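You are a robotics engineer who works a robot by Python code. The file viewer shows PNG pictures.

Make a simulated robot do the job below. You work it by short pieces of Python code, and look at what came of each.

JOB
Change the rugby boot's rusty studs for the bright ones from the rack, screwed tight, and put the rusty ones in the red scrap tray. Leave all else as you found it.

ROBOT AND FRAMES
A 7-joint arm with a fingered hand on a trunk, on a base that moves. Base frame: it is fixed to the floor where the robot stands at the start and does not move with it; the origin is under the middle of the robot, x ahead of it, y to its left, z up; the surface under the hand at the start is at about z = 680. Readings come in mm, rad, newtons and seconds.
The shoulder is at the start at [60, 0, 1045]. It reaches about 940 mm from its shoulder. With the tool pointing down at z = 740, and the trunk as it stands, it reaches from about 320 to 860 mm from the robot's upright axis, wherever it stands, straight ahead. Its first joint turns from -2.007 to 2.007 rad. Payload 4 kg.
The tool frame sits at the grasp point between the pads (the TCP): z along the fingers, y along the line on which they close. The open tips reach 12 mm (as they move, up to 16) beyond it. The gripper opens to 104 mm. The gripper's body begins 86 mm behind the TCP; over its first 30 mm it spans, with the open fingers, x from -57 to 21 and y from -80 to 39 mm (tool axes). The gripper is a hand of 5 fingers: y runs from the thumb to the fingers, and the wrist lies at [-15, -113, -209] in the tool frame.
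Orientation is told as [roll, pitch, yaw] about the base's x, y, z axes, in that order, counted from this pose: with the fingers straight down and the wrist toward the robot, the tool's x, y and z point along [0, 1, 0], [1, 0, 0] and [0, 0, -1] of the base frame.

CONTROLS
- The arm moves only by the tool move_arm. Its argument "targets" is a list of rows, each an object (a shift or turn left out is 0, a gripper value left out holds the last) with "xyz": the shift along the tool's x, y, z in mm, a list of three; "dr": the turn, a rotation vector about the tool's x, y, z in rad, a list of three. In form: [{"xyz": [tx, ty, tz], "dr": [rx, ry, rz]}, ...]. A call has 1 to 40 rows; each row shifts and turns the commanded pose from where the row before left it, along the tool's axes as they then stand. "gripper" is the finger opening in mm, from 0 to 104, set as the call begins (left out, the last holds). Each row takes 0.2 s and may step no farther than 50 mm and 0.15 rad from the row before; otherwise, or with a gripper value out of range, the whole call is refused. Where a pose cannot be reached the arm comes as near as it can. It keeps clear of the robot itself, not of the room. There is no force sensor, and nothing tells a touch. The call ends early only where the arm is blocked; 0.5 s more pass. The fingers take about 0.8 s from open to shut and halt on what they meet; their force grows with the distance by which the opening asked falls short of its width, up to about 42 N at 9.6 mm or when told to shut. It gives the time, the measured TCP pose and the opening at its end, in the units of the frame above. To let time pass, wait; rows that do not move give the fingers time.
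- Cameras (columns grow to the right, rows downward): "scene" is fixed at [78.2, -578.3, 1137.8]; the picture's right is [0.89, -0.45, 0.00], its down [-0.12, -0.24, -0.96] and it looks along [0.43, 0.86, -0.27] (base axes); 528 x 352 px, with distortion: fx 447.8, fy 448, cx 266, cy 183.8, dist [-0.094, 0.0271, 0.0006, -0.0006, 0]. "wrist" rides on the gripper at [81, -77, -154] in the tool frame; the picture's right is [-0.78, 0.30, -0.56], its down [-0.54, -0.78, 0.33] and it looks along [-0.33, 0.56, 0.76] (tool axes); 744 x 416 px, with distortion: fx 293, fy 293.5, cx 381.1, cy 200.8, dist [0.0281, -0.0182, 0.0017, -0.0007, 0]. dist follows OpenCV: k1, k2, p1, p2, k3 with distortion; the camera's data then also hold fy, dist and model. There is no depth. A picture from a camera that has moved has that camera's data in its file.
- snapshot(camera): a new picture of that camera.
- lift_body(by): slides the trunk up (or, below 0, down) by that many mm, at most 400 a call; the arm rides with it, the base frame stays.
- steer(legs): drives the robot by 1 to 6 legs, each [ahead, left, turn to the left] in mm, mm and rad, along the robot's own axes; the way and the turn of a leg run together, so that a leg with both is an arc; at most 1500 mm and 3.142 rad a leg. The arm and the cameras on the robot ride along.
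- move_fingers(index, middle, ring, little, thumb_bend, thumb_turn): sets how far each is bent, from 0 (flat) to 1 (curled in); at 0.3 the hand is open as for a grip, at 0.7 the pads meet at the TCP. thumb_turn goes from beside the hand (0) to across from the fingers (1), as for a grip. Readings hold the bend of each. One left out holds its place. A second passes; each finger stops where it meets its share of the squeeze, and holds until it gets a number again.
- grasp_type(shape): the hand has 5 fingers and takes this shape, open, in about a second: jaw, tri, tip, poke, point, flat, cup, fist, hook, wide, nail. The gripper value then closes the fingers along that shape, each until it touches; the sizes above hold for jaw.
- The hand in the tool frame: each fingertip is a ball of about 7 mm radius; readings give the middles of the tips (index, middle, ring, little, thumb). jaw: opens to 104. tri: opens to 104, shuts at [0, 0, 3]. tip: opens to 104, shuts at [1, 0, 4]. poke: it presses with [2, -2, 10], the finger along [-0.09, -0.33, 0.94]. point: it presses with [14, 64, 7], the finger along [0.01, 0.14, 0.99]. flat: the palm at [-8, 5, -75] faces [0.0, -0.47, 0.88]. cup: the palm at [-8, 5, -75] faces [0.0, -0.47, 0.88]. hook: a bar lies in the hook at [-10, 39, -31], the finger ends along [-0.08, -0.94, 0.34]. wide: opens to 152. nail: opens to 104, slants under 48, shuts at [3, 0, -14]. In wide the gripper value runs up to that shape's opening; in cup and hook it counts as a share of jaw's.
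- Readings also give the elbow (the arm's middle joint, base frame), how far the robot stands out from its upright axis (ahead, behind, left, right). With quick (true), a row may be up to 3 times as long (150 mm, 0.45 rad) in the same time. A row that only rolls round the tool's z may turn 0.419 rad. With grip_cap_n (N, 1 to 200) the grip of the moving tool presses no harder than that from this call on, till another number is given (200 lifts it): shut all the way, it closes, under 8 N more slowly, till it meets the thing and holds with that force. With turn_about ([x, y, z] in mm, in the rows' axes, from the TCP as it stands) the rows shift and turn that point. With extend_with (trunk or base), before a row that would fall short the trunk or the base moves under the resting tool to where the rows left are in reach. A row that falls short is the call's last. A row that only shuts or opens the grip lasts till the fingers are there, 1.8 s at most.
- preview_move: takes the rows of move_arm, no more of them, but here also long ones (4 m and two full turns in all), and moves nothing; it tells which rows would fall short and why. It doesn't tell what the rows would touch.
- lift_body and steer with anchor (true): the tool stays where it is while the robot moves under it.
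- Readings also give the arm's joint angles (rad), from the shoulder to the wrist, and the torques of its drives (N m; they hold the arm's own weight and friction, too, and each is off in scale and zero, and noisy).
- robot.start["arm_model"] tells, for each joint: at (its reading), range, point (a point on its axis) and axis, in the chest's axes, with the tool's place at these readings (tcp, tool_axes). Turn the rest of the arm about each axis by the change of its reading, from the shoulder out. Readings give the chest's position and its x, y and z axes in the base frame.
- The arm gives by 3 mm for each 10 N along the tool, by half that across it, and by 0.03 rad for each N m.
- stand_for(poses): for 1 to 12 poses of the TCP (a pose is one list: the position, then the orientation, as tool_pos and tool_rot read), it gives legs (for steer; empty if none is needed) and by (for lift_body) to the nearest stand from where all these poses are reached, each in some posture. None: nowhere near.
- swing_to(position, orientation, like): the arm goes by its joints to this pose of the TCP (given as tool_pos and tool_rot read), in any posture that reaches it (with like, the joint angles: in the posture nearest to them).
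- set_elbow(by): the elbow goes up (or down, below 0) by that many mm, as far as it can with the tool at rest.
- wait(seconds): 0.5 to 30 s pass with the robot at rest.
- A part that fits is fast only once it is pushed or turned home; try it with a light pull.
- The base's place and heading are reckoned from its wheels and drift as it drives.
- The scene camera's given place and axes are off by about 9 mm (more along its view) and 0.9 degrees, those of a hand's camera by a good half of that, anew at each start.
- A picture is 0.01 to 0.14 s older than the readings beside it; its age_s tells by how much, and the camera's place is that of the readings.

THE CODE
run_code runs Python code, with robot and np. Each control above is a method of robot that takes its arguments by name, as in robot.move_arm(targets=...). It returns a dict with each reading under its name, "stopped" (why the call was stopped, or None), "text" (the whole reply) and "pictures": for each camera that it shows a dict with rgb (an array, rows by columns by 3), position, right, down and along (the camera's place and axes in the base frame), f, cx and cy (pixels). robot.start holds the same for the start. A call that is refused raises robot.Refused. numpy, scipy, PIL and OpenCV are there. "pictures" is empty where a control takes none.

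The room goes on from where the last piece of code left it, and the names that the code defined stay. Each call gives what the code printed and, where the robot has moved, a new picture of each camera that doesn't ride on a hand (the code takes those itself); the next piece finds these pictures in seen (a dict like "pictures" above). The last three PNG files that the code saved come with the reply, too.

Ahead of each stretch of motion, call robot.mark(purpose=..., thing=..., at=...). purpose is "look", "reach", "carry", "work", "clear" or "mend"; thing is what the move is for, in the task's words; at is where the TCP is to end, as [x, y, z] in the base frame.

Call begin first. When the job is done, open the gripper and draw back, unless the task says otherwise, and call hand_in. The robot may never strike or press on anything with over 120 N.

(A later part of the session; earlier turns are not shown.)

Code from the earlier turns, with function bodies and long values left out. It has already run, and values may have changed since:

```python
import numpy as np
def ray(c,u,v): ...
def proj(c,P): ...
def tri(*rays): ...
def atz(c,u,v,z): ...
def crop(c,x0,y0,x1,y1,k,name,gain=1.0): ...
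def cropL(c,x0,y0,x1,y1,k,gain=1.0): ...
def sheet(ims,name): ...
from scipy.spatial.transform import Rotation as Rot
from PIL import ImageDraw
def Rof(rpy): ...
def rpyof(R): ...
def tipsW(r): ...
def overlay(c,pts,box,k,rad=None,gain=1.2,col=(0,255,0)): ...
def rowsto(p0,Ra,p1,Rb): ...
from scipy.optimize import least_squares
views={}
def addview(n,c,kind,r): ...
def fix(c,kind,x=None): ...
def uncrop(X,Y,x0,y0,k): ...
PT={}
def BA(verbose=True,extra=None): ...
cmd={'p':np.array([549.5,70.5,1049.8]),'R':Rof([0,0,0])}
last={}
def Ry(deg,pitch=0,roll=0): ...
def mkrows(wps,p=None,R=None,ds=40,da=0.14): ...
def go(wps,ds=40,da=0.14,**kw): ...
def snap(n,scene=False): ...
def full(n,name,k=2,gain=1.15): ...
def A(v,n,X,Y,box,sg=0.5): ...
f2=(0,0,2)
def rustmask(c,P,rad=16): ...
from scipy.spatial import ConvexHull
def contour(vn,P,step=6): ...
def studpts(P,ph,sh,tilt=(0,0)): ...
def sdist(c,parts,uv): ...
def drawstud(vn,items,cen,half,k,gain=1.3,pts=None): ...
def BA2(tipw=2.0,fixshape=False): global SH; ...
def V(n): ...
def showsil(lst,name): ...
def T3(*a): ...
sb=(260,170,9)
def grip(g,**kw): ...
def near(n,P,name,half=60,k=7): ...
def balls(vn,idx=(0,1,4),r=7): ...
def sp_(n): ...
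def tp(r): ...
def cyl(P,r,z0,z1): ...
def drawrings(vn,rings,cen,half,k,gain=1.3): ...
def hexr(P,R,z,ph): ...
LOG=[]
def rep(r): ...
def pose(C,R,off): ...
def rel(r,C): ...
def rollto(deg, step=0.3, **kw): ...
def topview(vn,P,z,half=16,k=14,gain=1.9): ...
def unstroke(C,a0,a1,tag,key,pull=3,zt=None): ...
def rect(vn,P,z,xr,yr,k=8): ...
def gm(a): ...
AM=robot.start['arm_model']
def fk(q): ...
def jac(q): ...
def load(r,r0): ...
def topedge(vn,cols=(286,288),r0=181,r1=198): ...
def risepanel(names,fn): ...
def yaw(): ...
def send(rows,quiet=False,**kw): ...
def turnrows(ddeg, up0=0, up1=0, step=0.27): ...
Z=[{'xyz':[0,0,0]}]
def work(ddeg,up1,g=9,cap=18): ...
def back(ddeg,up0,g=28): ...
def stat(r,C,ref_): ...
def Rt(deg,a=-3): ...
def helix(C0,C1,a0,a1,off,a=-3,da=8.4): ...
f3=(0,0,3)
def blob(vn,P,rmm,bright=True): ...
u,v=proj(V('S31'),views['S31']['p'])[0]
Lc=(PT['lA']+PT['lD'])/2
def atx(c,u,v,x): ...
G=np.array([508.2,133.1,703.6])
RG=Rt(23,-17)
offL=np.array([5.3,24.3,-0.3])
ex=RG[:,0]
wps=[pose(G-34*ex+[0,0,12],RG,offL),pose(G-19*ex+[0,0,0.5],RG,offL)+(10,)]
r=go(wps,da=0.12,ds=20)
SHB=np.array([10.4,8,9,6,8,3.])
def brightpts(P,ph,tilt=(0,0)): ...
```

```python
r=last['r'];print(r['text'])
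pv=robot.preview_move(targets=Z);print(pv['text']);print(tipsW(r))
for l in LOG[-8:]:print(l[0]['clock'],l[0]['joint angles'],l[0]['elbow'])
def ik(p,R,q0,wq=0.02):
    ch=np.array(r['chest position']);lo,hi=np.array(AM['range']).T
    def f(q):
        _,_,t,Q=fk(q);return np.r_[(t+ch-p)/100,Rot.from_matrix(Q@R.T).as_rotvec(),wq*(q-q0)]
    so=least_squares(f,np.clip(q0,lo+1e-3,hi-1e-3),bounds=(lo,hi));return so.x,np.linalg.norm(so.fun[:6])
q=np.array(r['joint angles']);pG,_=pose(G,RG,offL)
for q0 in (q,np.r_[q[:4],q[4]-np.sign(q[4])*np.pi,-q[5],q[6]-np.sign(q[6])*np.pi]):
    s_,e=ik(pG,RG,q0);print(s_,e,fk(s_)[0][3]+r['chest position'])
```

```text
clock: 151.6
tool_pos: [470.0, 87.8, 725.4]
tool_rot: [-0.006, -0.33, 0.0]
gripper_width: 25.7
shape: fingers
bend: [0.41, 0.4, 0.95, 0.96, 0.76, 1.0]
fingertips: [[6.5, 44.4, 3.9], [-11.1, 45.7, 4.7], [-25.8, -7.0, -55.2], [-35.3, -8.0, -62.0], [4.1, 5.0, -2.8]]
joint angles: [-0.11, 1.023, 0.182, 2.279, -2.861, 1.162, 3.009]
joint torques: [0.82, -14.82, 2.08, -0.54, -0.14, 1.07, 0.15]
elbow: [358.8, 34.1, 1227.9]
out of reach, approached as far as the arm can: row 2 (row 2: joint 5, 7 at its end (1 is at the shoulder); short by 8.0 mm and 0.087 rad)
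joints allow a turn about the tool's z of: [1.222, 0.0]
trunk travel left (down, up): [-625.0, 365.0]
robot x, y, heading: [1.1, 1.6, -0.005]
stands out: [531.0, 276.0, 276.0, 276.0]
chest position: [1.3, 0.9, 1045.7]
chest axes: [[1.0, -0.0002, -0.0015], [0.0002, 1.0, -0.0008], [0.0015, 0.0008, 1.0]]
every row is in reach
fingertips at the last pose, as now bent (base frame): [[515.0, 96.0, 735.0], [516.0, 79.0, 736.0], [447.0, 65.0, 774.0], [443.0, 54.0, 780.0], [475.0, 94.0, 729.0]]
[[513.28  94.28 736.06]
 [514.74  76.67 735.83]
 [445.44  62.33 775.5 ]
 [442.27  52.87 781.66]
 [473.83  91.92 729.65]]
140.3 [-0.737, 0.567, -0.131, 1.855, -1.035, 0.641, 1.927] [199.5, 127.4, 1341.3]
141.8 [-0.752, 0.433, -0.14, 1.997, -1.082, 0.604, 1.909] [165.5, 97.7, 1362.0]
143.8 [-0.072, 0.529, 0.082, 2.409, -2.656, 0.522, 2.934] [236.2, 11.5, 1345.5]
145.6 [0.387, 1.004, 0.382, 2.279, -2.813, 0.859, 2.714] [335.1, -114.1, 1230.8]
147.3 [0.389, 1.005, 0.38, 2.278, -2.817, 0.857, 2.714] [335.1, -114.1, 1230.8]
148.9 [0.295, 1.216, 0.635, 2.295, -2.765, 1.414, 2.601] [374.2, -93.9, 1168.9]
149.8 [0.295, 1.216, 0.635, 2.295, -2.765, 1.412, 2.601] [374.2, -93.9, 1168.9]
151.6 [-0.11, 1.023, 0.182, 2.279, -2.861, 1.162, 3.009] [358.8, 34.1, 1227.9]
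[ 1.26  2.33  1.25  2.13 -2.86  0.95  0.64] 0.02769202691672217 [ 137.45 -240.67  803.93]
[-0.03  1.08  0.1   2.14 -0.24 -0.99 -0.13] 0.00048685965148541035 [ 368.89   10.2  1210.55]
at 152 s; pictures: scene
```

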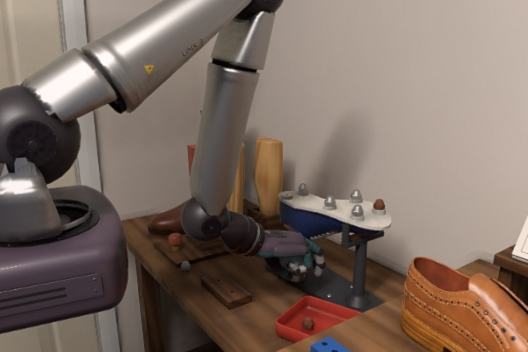

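```python
def sync():
    rs=np.random.RandomState(1);data=[];key='fingertips at the last pose, as now bent (base frame)'
    for j in range(10):
        t_=rs.uniform(-1,1,3)*(900 if j>3 else 3);d_=rs.randn(3);d_*=rs.uniform(1.5,3)/np.linalg.norm(d_)
        data.append((t_,Rot.from_rotvec(d_).as_matrix(),np.array(robot.preview_move(targets=[{'xyz':t_.tolist(),'dr':d_.tolist()}])[key])))
    r=last['r'];p0=np.array(r['tool_pos']);Ra=Rof(r['tool_rot']);T0=np.array(r['fingertips'])
    def f(x):
        R=Rot.from_rotvec(x[3:6]).as_matrix()@Ra;T=T0+x[6:].reshape(5,3)
        return np.concatenate([((p0+x[:3]+R@t_)+T@(R@D).T-Y).ravel() for t_,D,Y in data]+[x[6:]*.3])
    so=least_squares(f,np.zeros(21));x=so.x
    print('sync: cmd - measured',x[:3],x[3:6]*1000,'rms',so.fun.std().round(2),'vs tracked',p0+x[:3]-cmd['p'])
    cmd['p']=p0+x[:3];cmd['R']=Rot.from_rotvec(x[3:6]).as_matrix()@Ra
sync()
def Rlean(psi,phi=17,beta=14):
    a=np.array([np.cos(np.radians(psi)),np.sin(np.radians(psi)),0]);return Rot.from_rotvec(a*np.radians(beta)).as_matrix()@Rt(psi,-phi)
RG=Rlean(-37);print(-RG[:,2],RG[:,0]);ex=Ry(-37)[:,0]
wps=[pose(G-36*ex+[0,0,14],RG,offL),pose(G-20*ex+[0,0,0.5],RG,offL)+(10,)]
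print(robot.preview_move(targets=mkrows(wps+[pose(G,RG,offL)],da=0.12,ds=20)[0])['text'])
print(ik(*pose(G,RG,offL),q))
```

```text
sync: cmd - measured [ 1.34  1.8  -1.08] [-1.   -5.23  4.25] rms 0.26 vs tracked [-25.04 -12.09  27.61]
[-0.37 -0.01  0.93] [0.58 0.77 0.24]
every row is in reach
fingertips at the last pose, as now bent (base frame): [[525.0, 121.0, 706.0], [516.0, 107.0, 702.0], [447.0, 129.0, 738.0], [438.0, 121.0, 742.0], [492.0, 144.0, 700.0]]
(array([ 0.02,  1.35,  0.7 ,  1.99, -2.31,  1.53,  3.  ]), np.float64(0.000596321324390251))
at 152 s; pictures: scene
```

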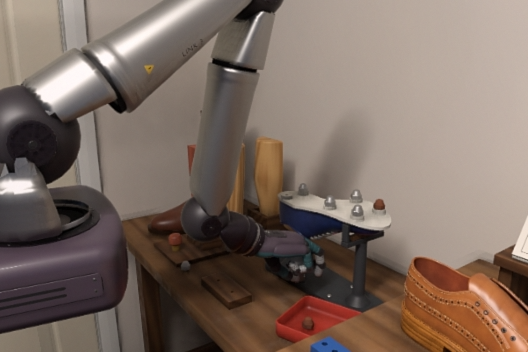

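```python
def safe_go(wps,ds=40,da=0.14,**kw):
    pv=robot.preview_move(targets=mkrows(wps,ds=ds,da=da)[0])
    if 'every row is in reach' not in pv['text']:raise RuntimeError(pv['text'])
    r=go(wps,ds=ds,da=da,**kw)
    if 'out of reach' in r['text'] or r['stopped']:print(r['text']);sync();raise RuntimeError('short')
    return r
RG=Rlean(-37,14.5,16)
r=robot.move_fingers(middle=0.93);tp(r)
wps=[pose(G-36*ex+[0,0,14],RG,offL),pose(G-20*ex+[0,0,0.5],RG,offL)+(10,)]
r=safe_go(wps,da=0.12,ds=20);tp(r);print(r['joint angles']);snap('37',True)
sheet([drawstud('W37',brightpts(Lc,np.radians(113))+balls('W37',(0,4)),G,55,7,2.0),drawstud('W37',[],G,55,7,2.0)],'a.png');full('W37','b.png',gain=1.5)
FR=np.array([ex,Ry(-37)[:,1],[0,0,1]])
print((tipsW(r)[[0,1,4]]-G)@FR.T)
```

```text
tips [6.5, 44.4, 3.9] [-10.0, 6.3, -5.5] [4.1, 5.0, -2.8] tq [1.24, -14.49, 2.27, -0.45, -0.21, 1.13, 0.13] bend [0.41, 0.73, 0.95, 0.96, 0.78, 1.0]
t 155.5 stop None pos [475.6 128.9 697. ] dpos [0.17 0.33 0.49] rot [ 16.39 -14.04 -40.91] drot(mrad) [-3. -0.  2.] w 24.9
   tips [6.5, 44.4, 3.9] [-11.3, -14.8, -36.8] [5.3, 4.5, -1.4] tq [1.11, -14.71, 5.82, 0.07, -0.67, 0.96, 0.12] bend [0.41, 0.89, 0.95, 0.96, 0.77, 1.0]
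[0.141, 1.367, 0.754, 2.084, -2.402, 1.546, 3.0]
[[-18.62  20.43   2.32]
 [-42.64 -47.05  20.97]
 [-18.55 -19.52  -2.75]]
at 155 s; pictures: scene, a.png, b.png
```

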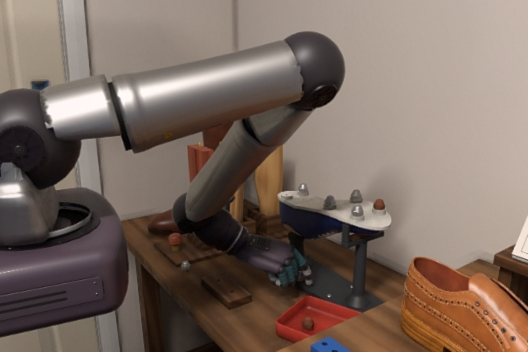

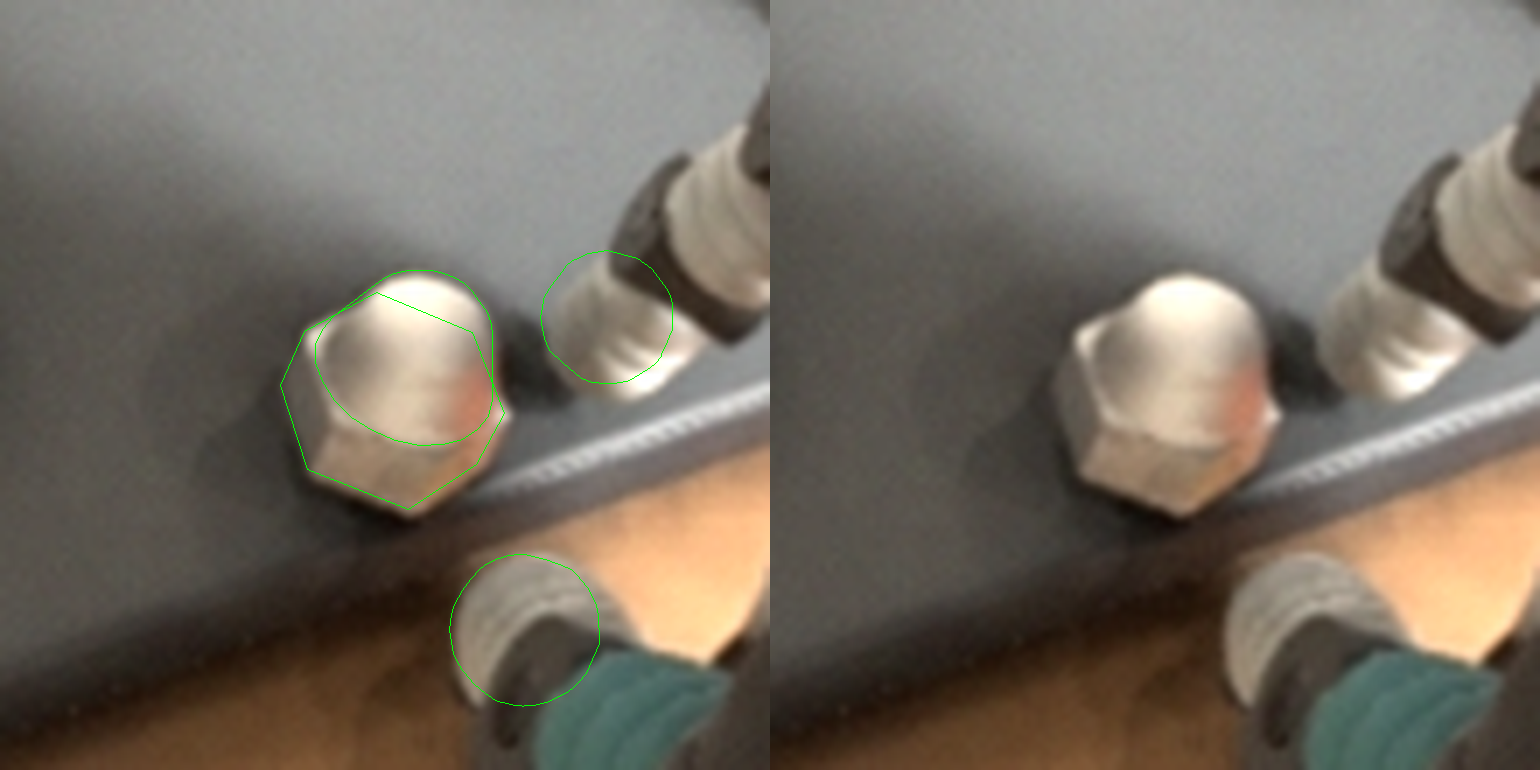

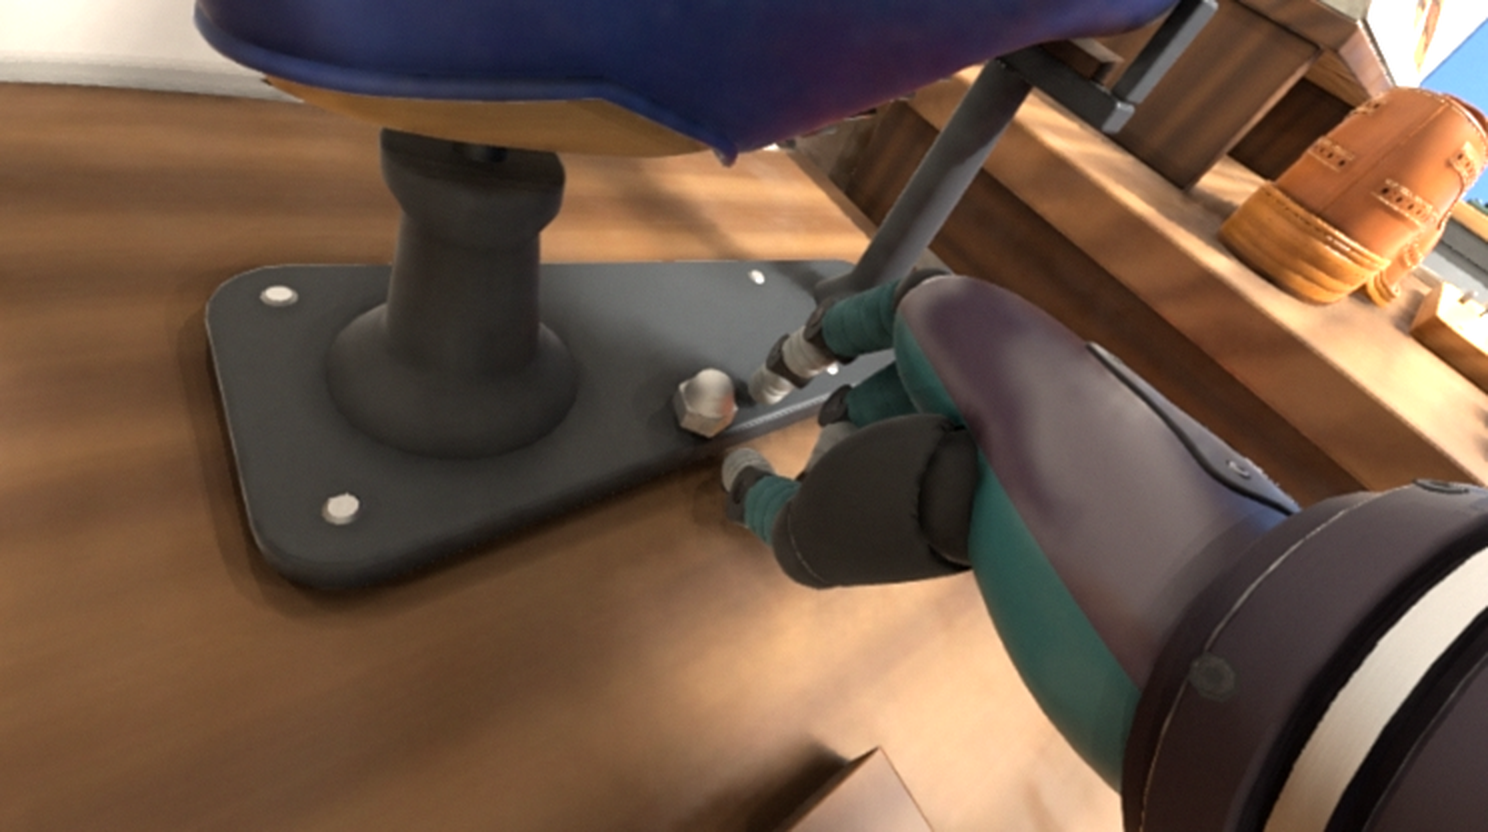

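```python
r=safe_go([pose(G-1.0*ex+[0,0,0.3],RG,offL)],ds=7);tp(r);snap('38',True)
sheet([drawstud('W38',brightpts(Lc,np.radians(113))+balls('W38',(0,4)),G,45,9,1.8),drawstud('W38',[],G,45,9,1.8)],'a.png')
print((tipsW(r)[[0,4]]-G)@FR.T)
```

```text
t 156.7 stop None pos [486.6 143.9 695.4] dpos [-0.26  0.15 -0.91] rot [ 16.27 -13.92 -40.91] drot(mrad) [-3.  3.  2.] w 25.2
   tips [6.5, 44.4, 3.9] [-9.6, -11.8, -43.5] [4.4, 4.9, -1.8] tq [0.98, -15.46, 6.49, -0.61, -0.83, 0.97, 0.1] bend [0.41, 0.92, 0.95, 0.96, 0.77, 1.0]
[[ -0.03  20.21   0.62]
 [ -0.94 -19.46  -4.15]]
at 157 s; pictures: scene, a.png
```

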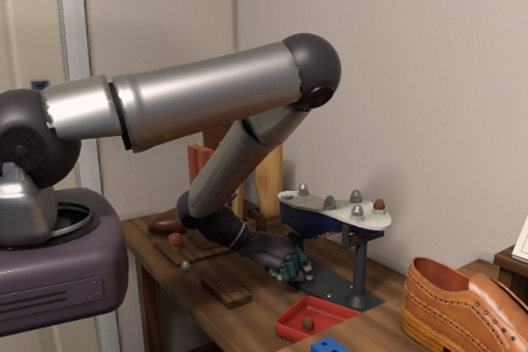

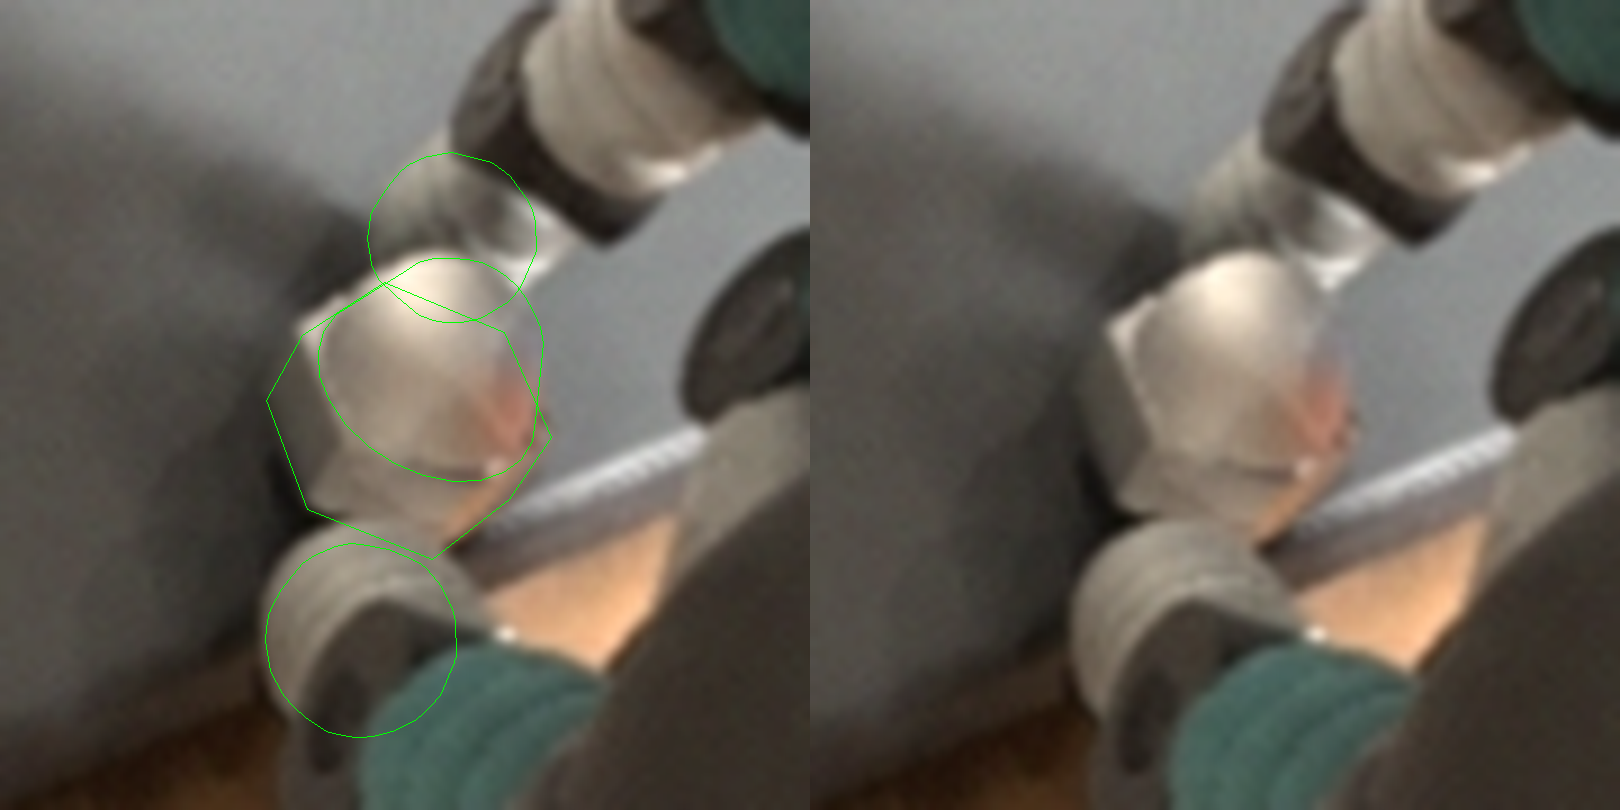

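```python
r=robot.move_fingers(index=0.437,thumb_bend=0.783);rep(r);print((tipsW(r)[[0,4]]-G)@FR.T,r['bend']);snap('39')
sheet([drawstud('W39',brightpts(Lc,np.radians(113))+balls('W39',(0,4)),G,45,9,1.8),drawstud('W39',[],G,45,9,1.8)],'a.png')
```

```text
t 158.0 stop None pos [486.7 143.8 695.7] dpos [-0.16  0.05 -0.61] rot [ 16.39 -14.04 -40.91] drot(mrad) [-3. -0.  2.] w 20.7
[[  0.31  17.79   0.11]
 [ -0.49 -17.91  -0.73]] [0.43, 0.92, 0.95, 0.96, 0.79, 1.0]
at 158 s; pictures: scene, a.png
```

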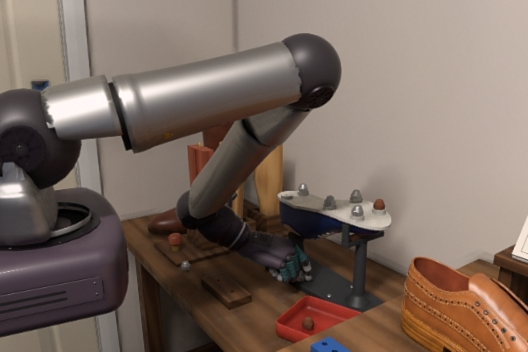

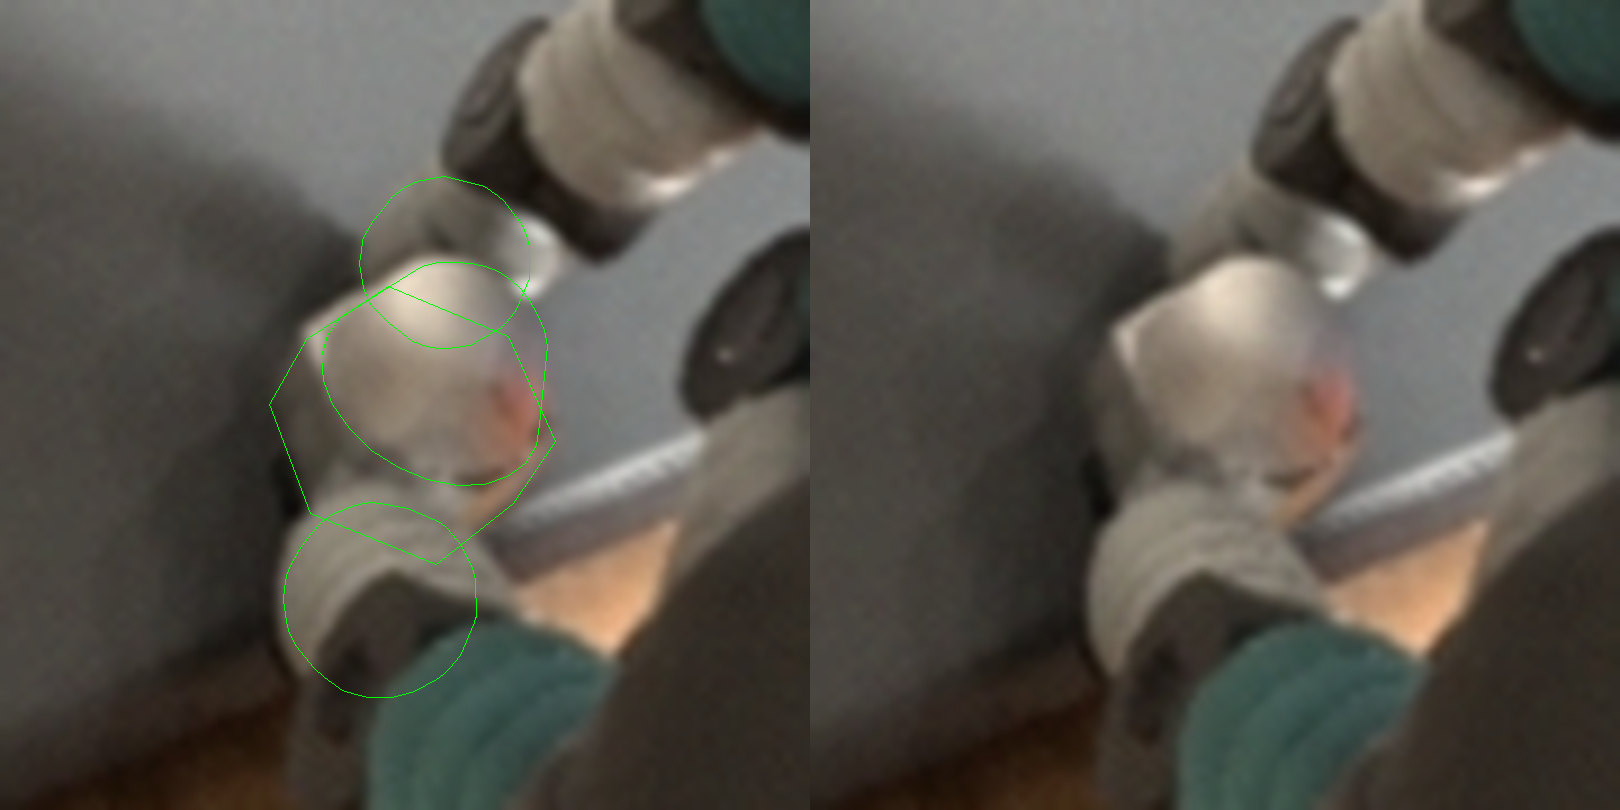

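```python
r=robot.move_fingers(index=0.49,thumb_bend=0.812);rep(r);print((tipsW(r)[[0,4]]-G)@FR.T,r['bend']);snap('40')
sheet([drawstud('W40',brightpts(Lc,np.radians(113))+balls('W40',(0,4)),G,45,9,1.8),drawstud('W40',[],G,45,9,1.8)],'a.png')
```

```text
t 159.2 stop None pos [486.6 143.8 695.4] dpos [-0.26  0.05 -0.91] rot [ 16.39 -13.92 -40.91] drot(mrad) [-1.  1.  2.] w 13.6
[[  0.37  13.7   -1.1 ]
 [ -3.27 -13.57   0.86]] [0.46, 0.92, 0.95, 0.96, 0.8, 1.0]
at 159 s; pictures: scene, a.png
```

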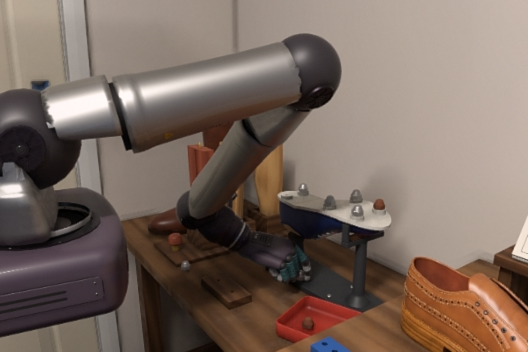

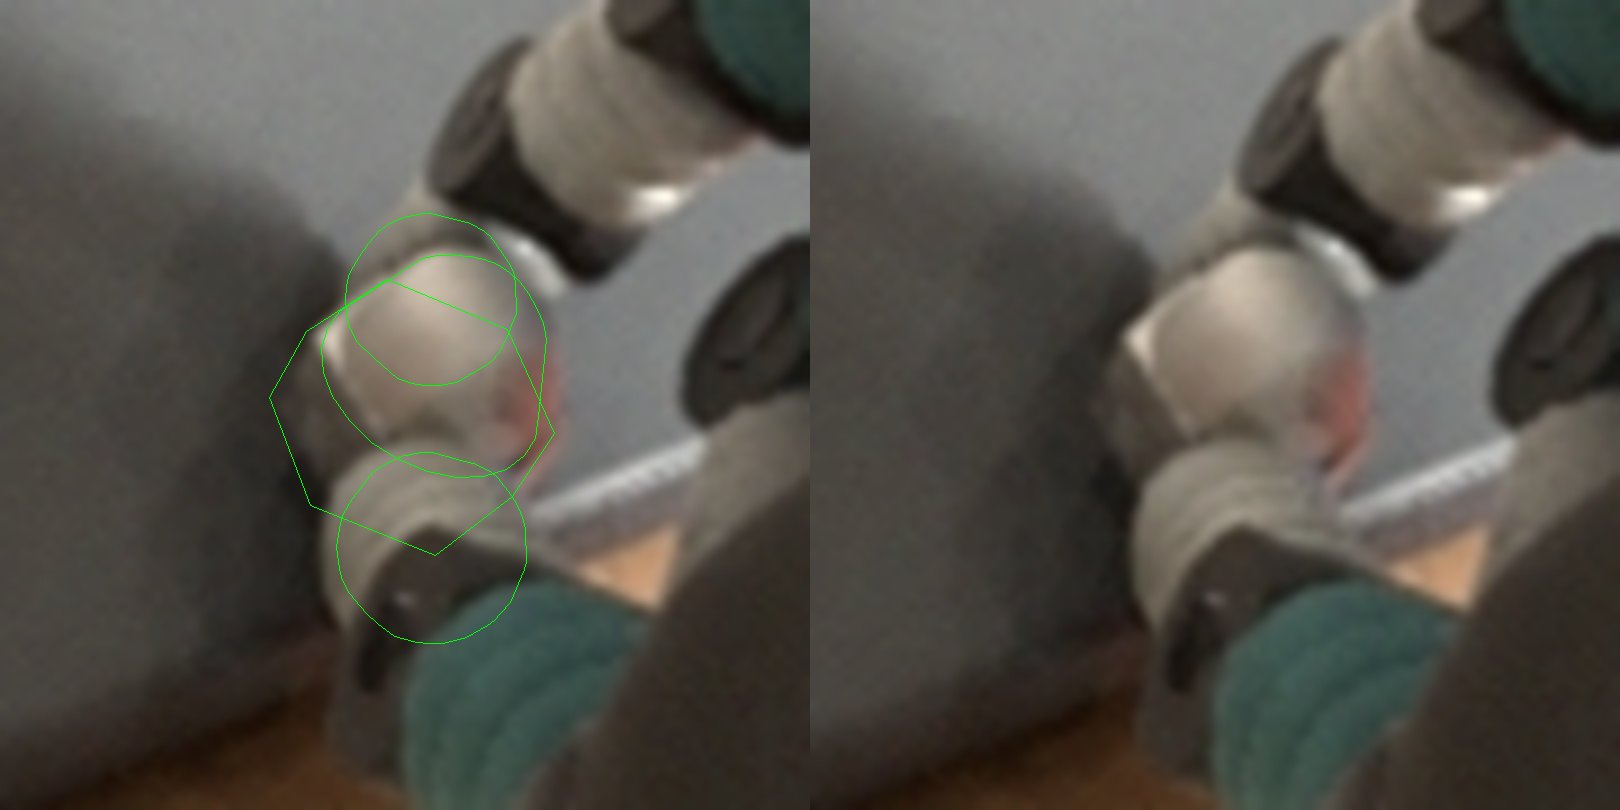

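```python
robot.mark(purpose='carry',thing='bright stud to the heel socket',at=[496,217,862])
path=[pose(np.array(g,float),RG,offL)+(d_,) for g,d_ in [((505,132,713),5),((460,128,735),22),((440,150,820),35),((455,185,882),35),((490,198,884),25)]]
print(robot.preview_move(targets=mkrows(path)[0])['text'])
r=safe_go(path[:2]);tp(r);snap('41',True)
def inhand(vn): v=views[vn];return v['p']+v['R']@((v['tips'][0]+v['tips'][4])/2)
sheet([drawstud('W41',[],inhand('W41'),45,9,1.6),drawstud('S41',[],inhand('S41'),27,15,1.6)],'a.png')
```

```text
every row is in reach
fingertips at the last pose, as now bent (base frame): [[502.0, 190.0, 883.0], [439.0, 207.0, 911.0], [430.0, 191.0, 919.0], [420.0, 183.0, 922.0], [478.0, 205.0, 886.0]]
t 160.8 stop None pos [438.7 136.9 728. ] dpos [-0.56 -2.55  0.59] rot [ 16.39 -14.04 -40.91] drot(mrad) [-3. -0.  2.] w 13.6
   tips [6.9, 38.2, 4.1] [-10.0, -11.8, -43.7] [3.6, 11.9, -5.6] tq [1.7, -14.0, 6.55, 0.72, -0.61, 1.12, 0.15] bend [0.46, 0.92, 0.95, 0.96, 0.81, 1.0]
at 161 s; pictures: scene, a.png
```

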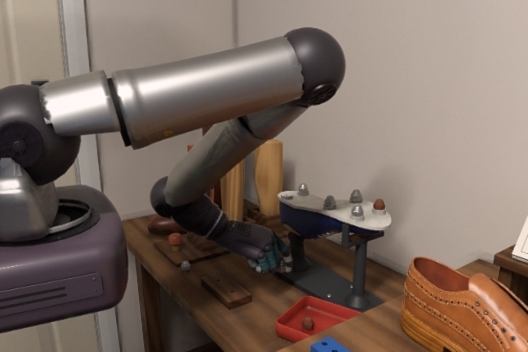

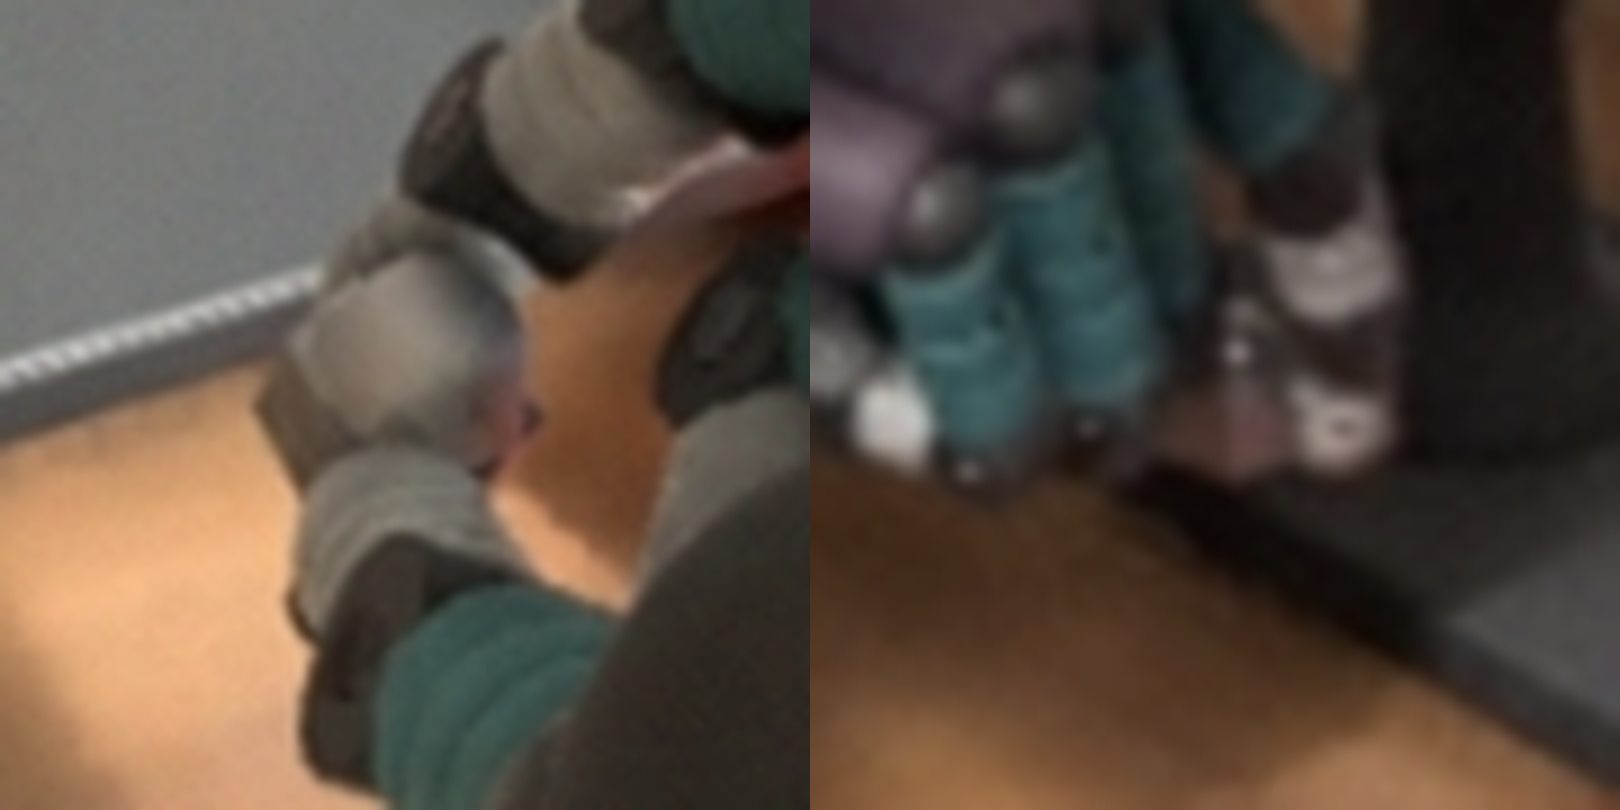

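```python
path[-1]=pose(np.array([514,203,880.]),RG,offL)+(20,)
r=safe_go(path[2:]);tp(r);print(r['joint angles']);snap('42',True)
SK=np.array([517.7,206.1,856.0])
sheet([drawstud('W42',[],inhand('W42'),50,9,1.3),drawstud('S42',[],inhand('S42'),25,16,1.4)],'a.png')
for v in('W38','W40','W41','W42'):print(v,proj(V(v),inhand(v)))
sheet([cropL(views[v]['c'],340,195,400,255,9,g) for v,g in(('W40',1.8),('W41',1.6),('W42',1.3))],'b.png')
```

```text
t 163.2 stop None pos [493.7 215.2 872.4] dpos [ 0.44  0.75 -0.01] rot [ 16.27 -13.92 -40.91] drot(mrad) [-3.  3.  2.] w 13.3
   tips [6.9, 38.2, 4.1] [-10.0, -11.8, -43.7] [3.6, 11.9, -5.6] tq [0.84, -14.12, 7.29, -2.78, -1.03, 0.71, 0.06] bend [0.46, 0.92, 0.95, 0.96, 0.81, 1.0]
[0.141, 1.105, 1.222, 2.021, -1.998, 1.676, 2.651]
W38 [[378.02 213.84]]
W40 [[380.46 211.83]]
W41 [[381.89 211.95]]
W42 [[379.29 211.79]]
at 163 s; pictures: scene, a.png, b.png
```

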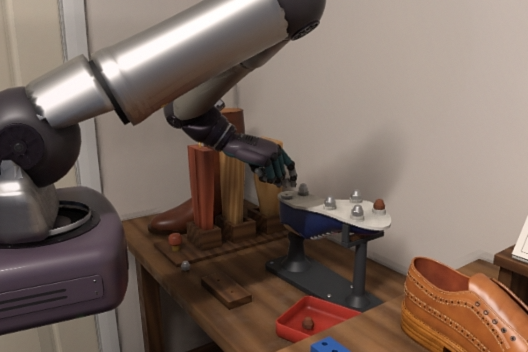

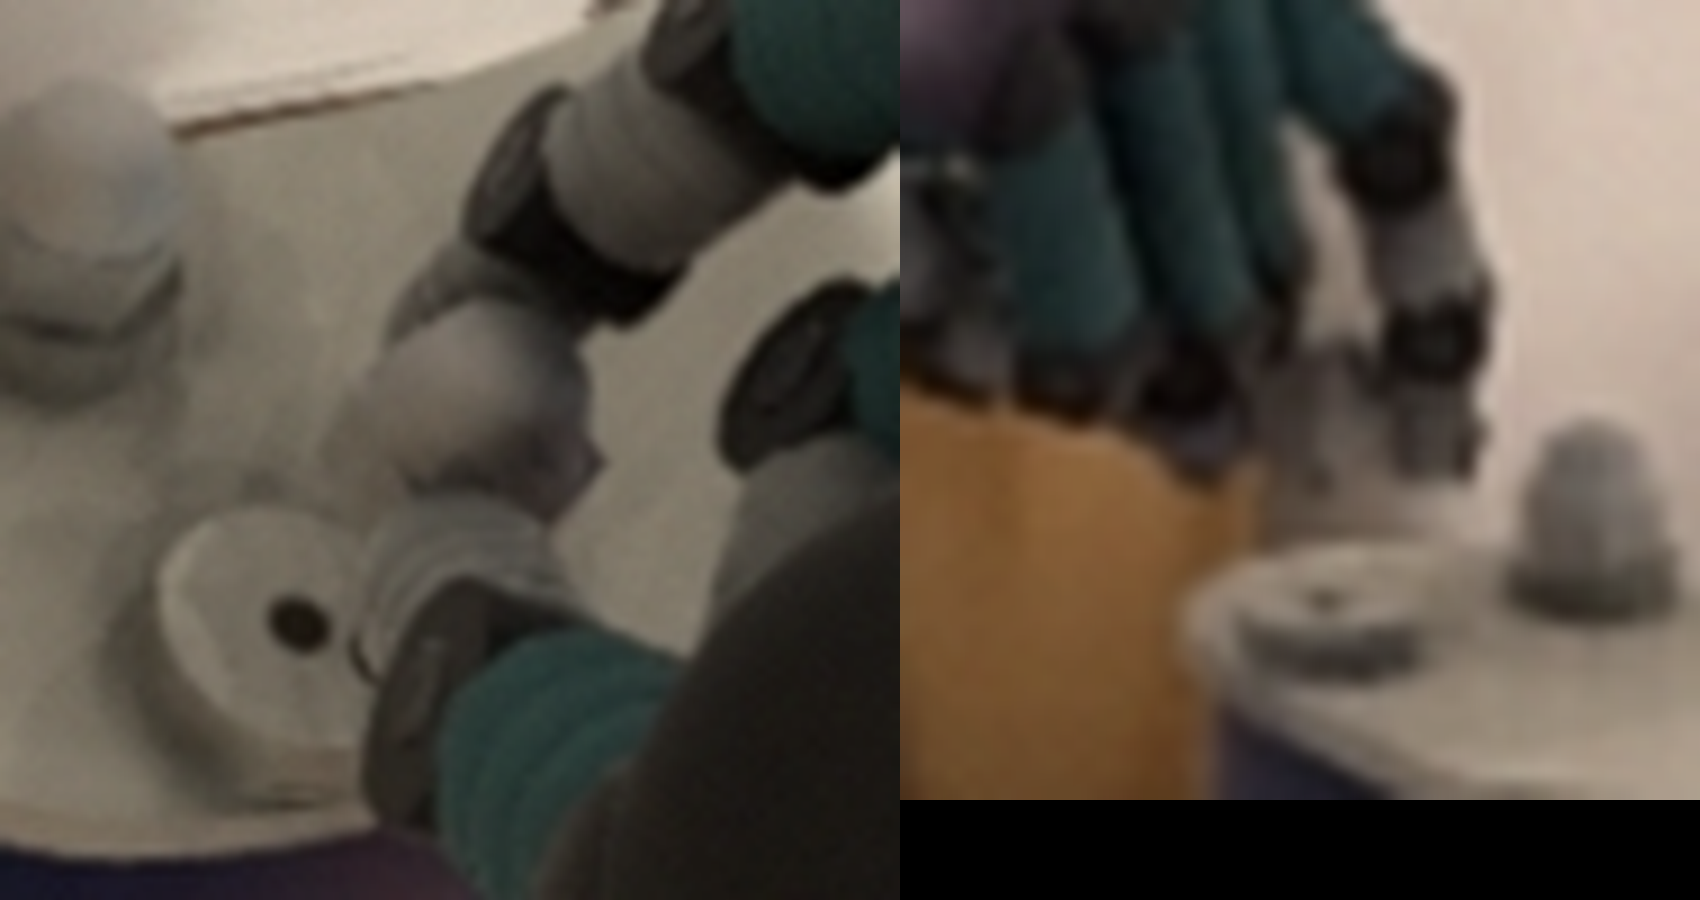

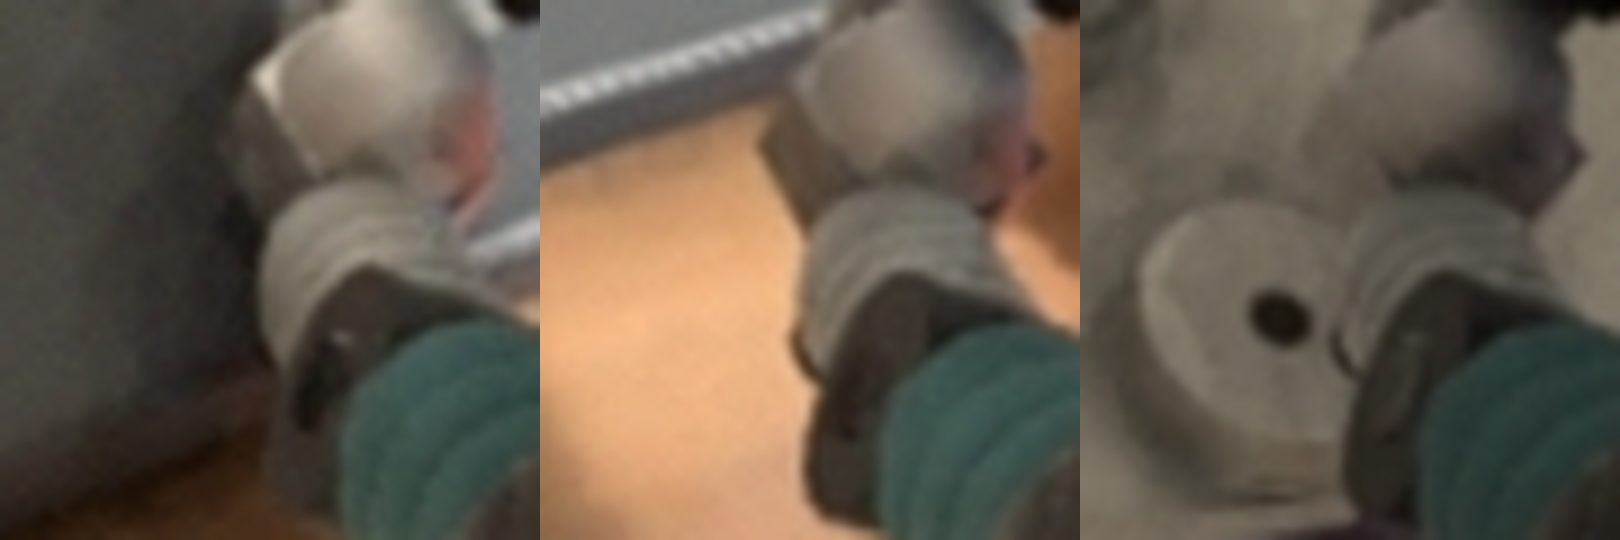

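```python
def grid(vn,x0,y0,x1,y1,k,g,items=()):
    im=cropL(views[vn]['c'],x0,y0,x1,y1,k,g);d=ImageDraw.Draw(im)
    for X in range(x0-x0%5+5,x1,5):
        for Y in range(y0-y0%5+5,y1,5):
            a_,b_=(X+.5-x0)*k,(Y+.5-y0)*k;d.ellipse([a_-1,b_-1,a_+1,b_+1],fill=(0,255,255))
        d.text(((X+.5-x0)*k-8,0),str(X),fill=(255,255,0))
    for Y in range(y0-y0%5+5,y1,5):d.text((0,(Y+.5-y0)*k-5),str(Y),fill=(255,255,0))
    for p in items:
        q=proj(V(vn),p);q=(q[ConvexHull(q).vertices]+.5-[x0,y0])*k;d.line([tuple(t) for t in np.vstack([q,q[:1]])],fill=(0,255,0))
    return im
sheet([grid('W39',356,186,402,232,18,1.8),grid('W40',356,186,402,232,18,1.8)],'a.png')
sheet([grid('W41',356,186,402,232,18,1.7),grid('W42',356,186,402,232,18,1.9)],'b.png')
```

```text
at 163 s; pictures: a.png, b.png
```

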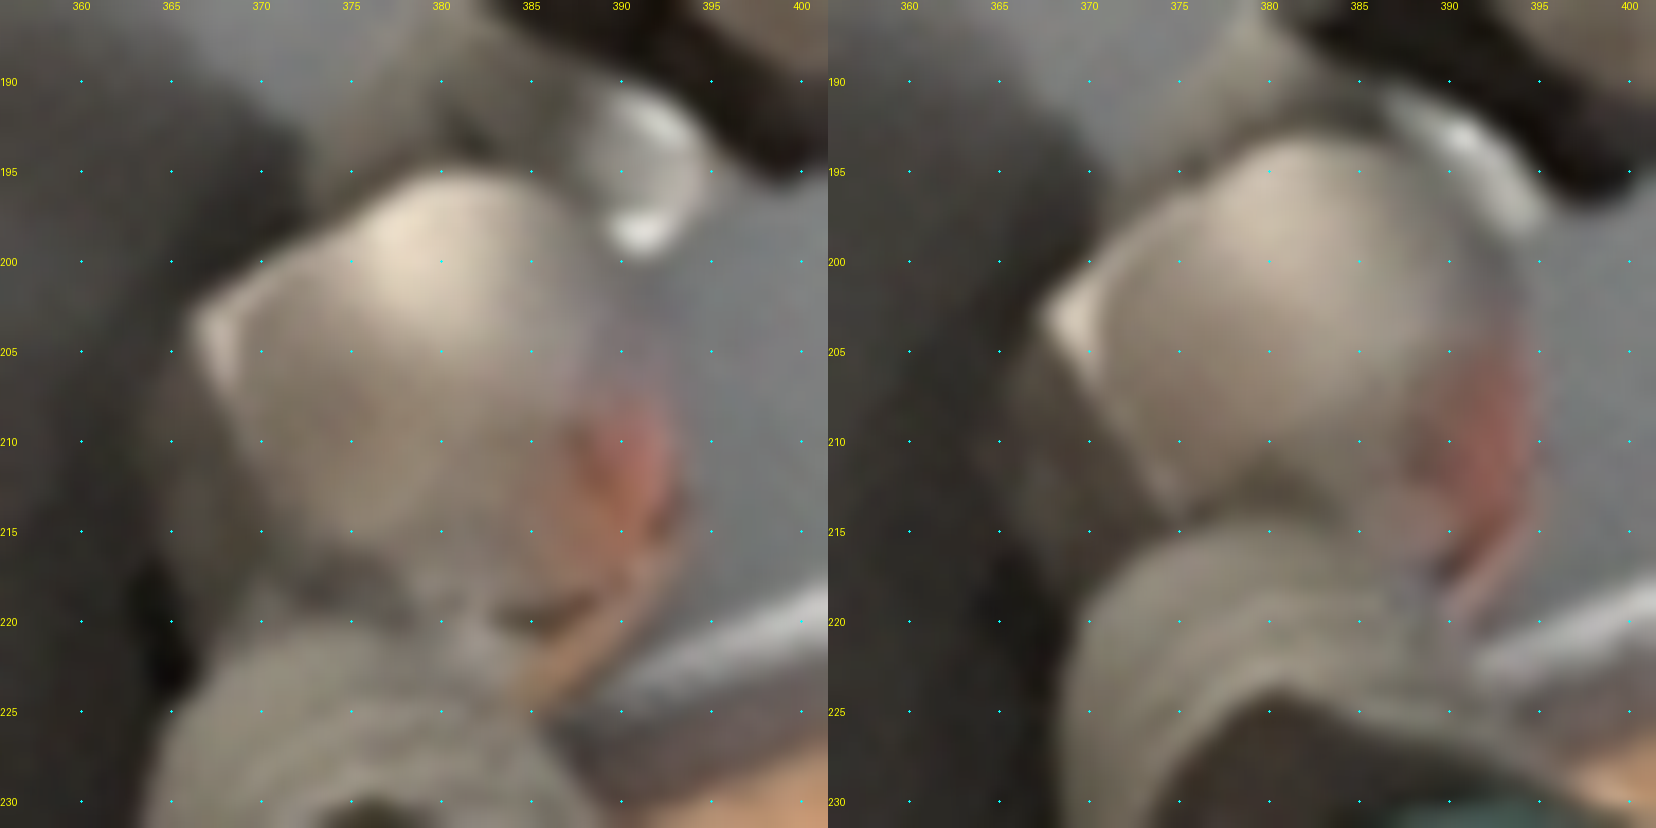

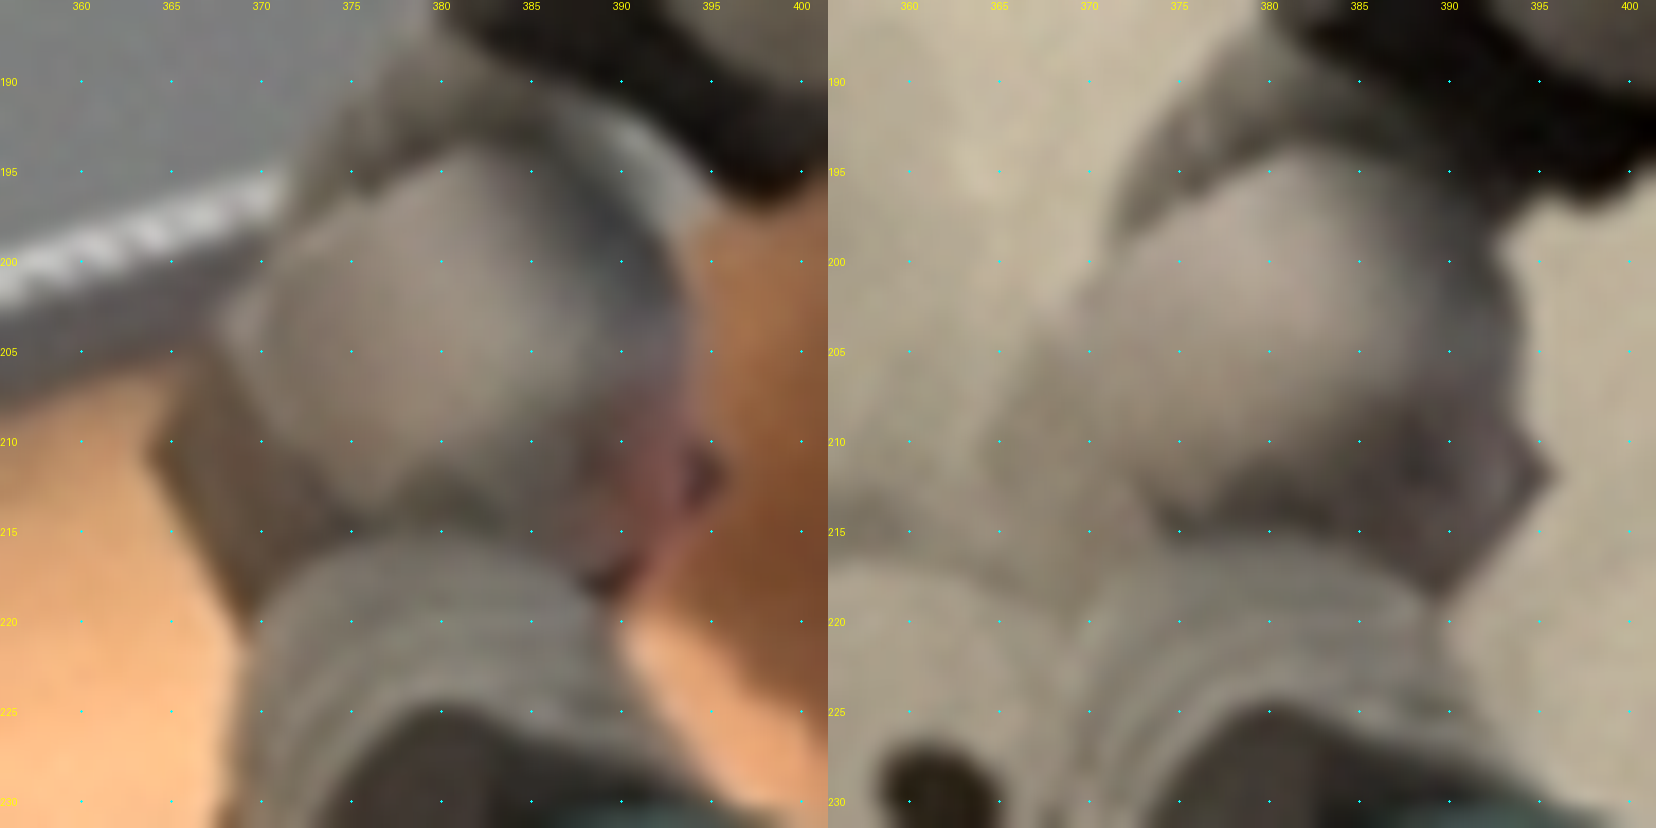

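```python
def corner(P,ph,j,top,tilt):
    a=ph+j*np.pi/3;return P+Rot.from_rotvec([tilt[0],tilt[1],0]).apply([10.45*np.cos(a),10.45*np.sin(a),0 if top else -8])
def domeext(c,P,tilt,sh):
    q=proj(c,studpts(P-Rot.from_rotvec([tilt[0],tilt[1],0]).apply([0,0,8]),0,sh,tilt)[1]);return q[:,1].min(),q[q[:,1]<207][:,0].max()
c=V('W39');ph0=np.radians(113)
print([ (j,proj(c,corner(Lc,ph0,j,1,(0,0)))[0].round(1).tolist()) for j in range(6)],domeext(c,Lc,(0,0),SHB))
# offset of the standing model in W39
d0=(np.array([365.7,203.5])-proj(c,corner(Lc,ph0,-1,1,(0,0)))[0]+np.array([394,213.8])-proj(c,corner(Lc,ph0,2,1,(0,0)))[0])/2;print(d0)
de0=np.array([194.7,392.7])-np.array(domeext(c,Lc,(0,0),SHB))-d0[::-1];print(de0)
def f(x):
    P=Lc+x[:3];ph=ph0+x[3];t_=x[4:]
    r_=[proj(c,corner(P,ph,-1,1,t_))[0]+d0-[367.0,202.9],proj(c,corner(P,ph,-1,0,t_))[0]+d0-[363.4,210.7],proj(c,corner(P,ph,2,1,t_))[0]+d0-[396.2,212.0],(proj(c,corner(P,ph,0,1,t_))[0]+d0-[374.7,214.7])*.4,np.array(domeext(c,P,t_,SHB))+de0+d0[::-1]-[193.0,394.2]]
    return np.r_[np.concatenate(r_)/0.35,(x[2]-0.3)/0.5,x[:2]/2,x[4:]/0.08]
so=least_squares(f,np.zeros(6)+1e-3,diff_step=None);x=so.x;print(x[:3],np.degrees(x[3:]),so.fun.round(1))
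# pin tip and axis in the camera's own frame (rides with the tool), corrected by the offset d0
ax=Rot.from_rotvec([x[4],x[5],0]).apply([0,0,1]);top=Lc+x[:3];dep=(top-c['position'])@c['along']
top=top+(c['right']*d0[0]+c['down']*d0[1])*dep/c['f']
Rc=lambda c:np.array([c['right'],c['down'],c['along']]).T
PINL=13.7
pinC=Rc(c).T@(top-PINL*ax-c['position']);axC=Rc(c).T@ax
def pin(vn): c=V(vn);return c['position']+Rc(c)@pinC
c2_=V('W42');print('pin',pin('W42'),'axis',Rc(c2_)@axC)
hb=blob('W42',SK,2.4,False);print(hb,proj(c2_,SK),atz(c2_,*hb,856))
u,v=proj(V('S42'),inhand('S42'))[0];b_=(int(u-25),int(v-25),16)
print('scene pin seen',uncrop(1320-900,478,*b_),'model',proj(V('S42'),pin('W42')),'hole seen',uncrop(1325-900,598,*b_),proj(V('S42'),atz(c2_,*hb,856)))
```

```text
[(0, [371.3, 216.4]), (1, [385.7, 222.2]), (2, [394.3, 215.5]), (3, [389.1, 203.8]), (4, [375.6, 198.2]), (5, [366.4, 204.1])] (np.float64(195.62573790895084), np.float64(393.31994433659054))
[-0.52 -1.2 ]
[ 0.27 -0.1 ]
[ 0.4  -1.38  0.63] [4.97 0.   3.46] [ 1.   0.1  0.5  0.2 -1.3 -0.5 -1.1 -0.2  0.5  0.   0.7  0.2 -0.7  0.
  0.8]
pin [514.52 202.85 870.95] axis [0.06 0.   1.  ]
Traceback (most recent call last):
  File "code60", line 24, in <module>
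    hb=blob('W42',SK,2.4,False);print(hb,proj(c2_,SK),atz(c2_,*hb,856))
                                                      ~~~^^^^^^^^^^^^^
TypeError: Value after * must be an iterable, not NoneType
at 163 s; pictures: none, as the robot has not moved
```

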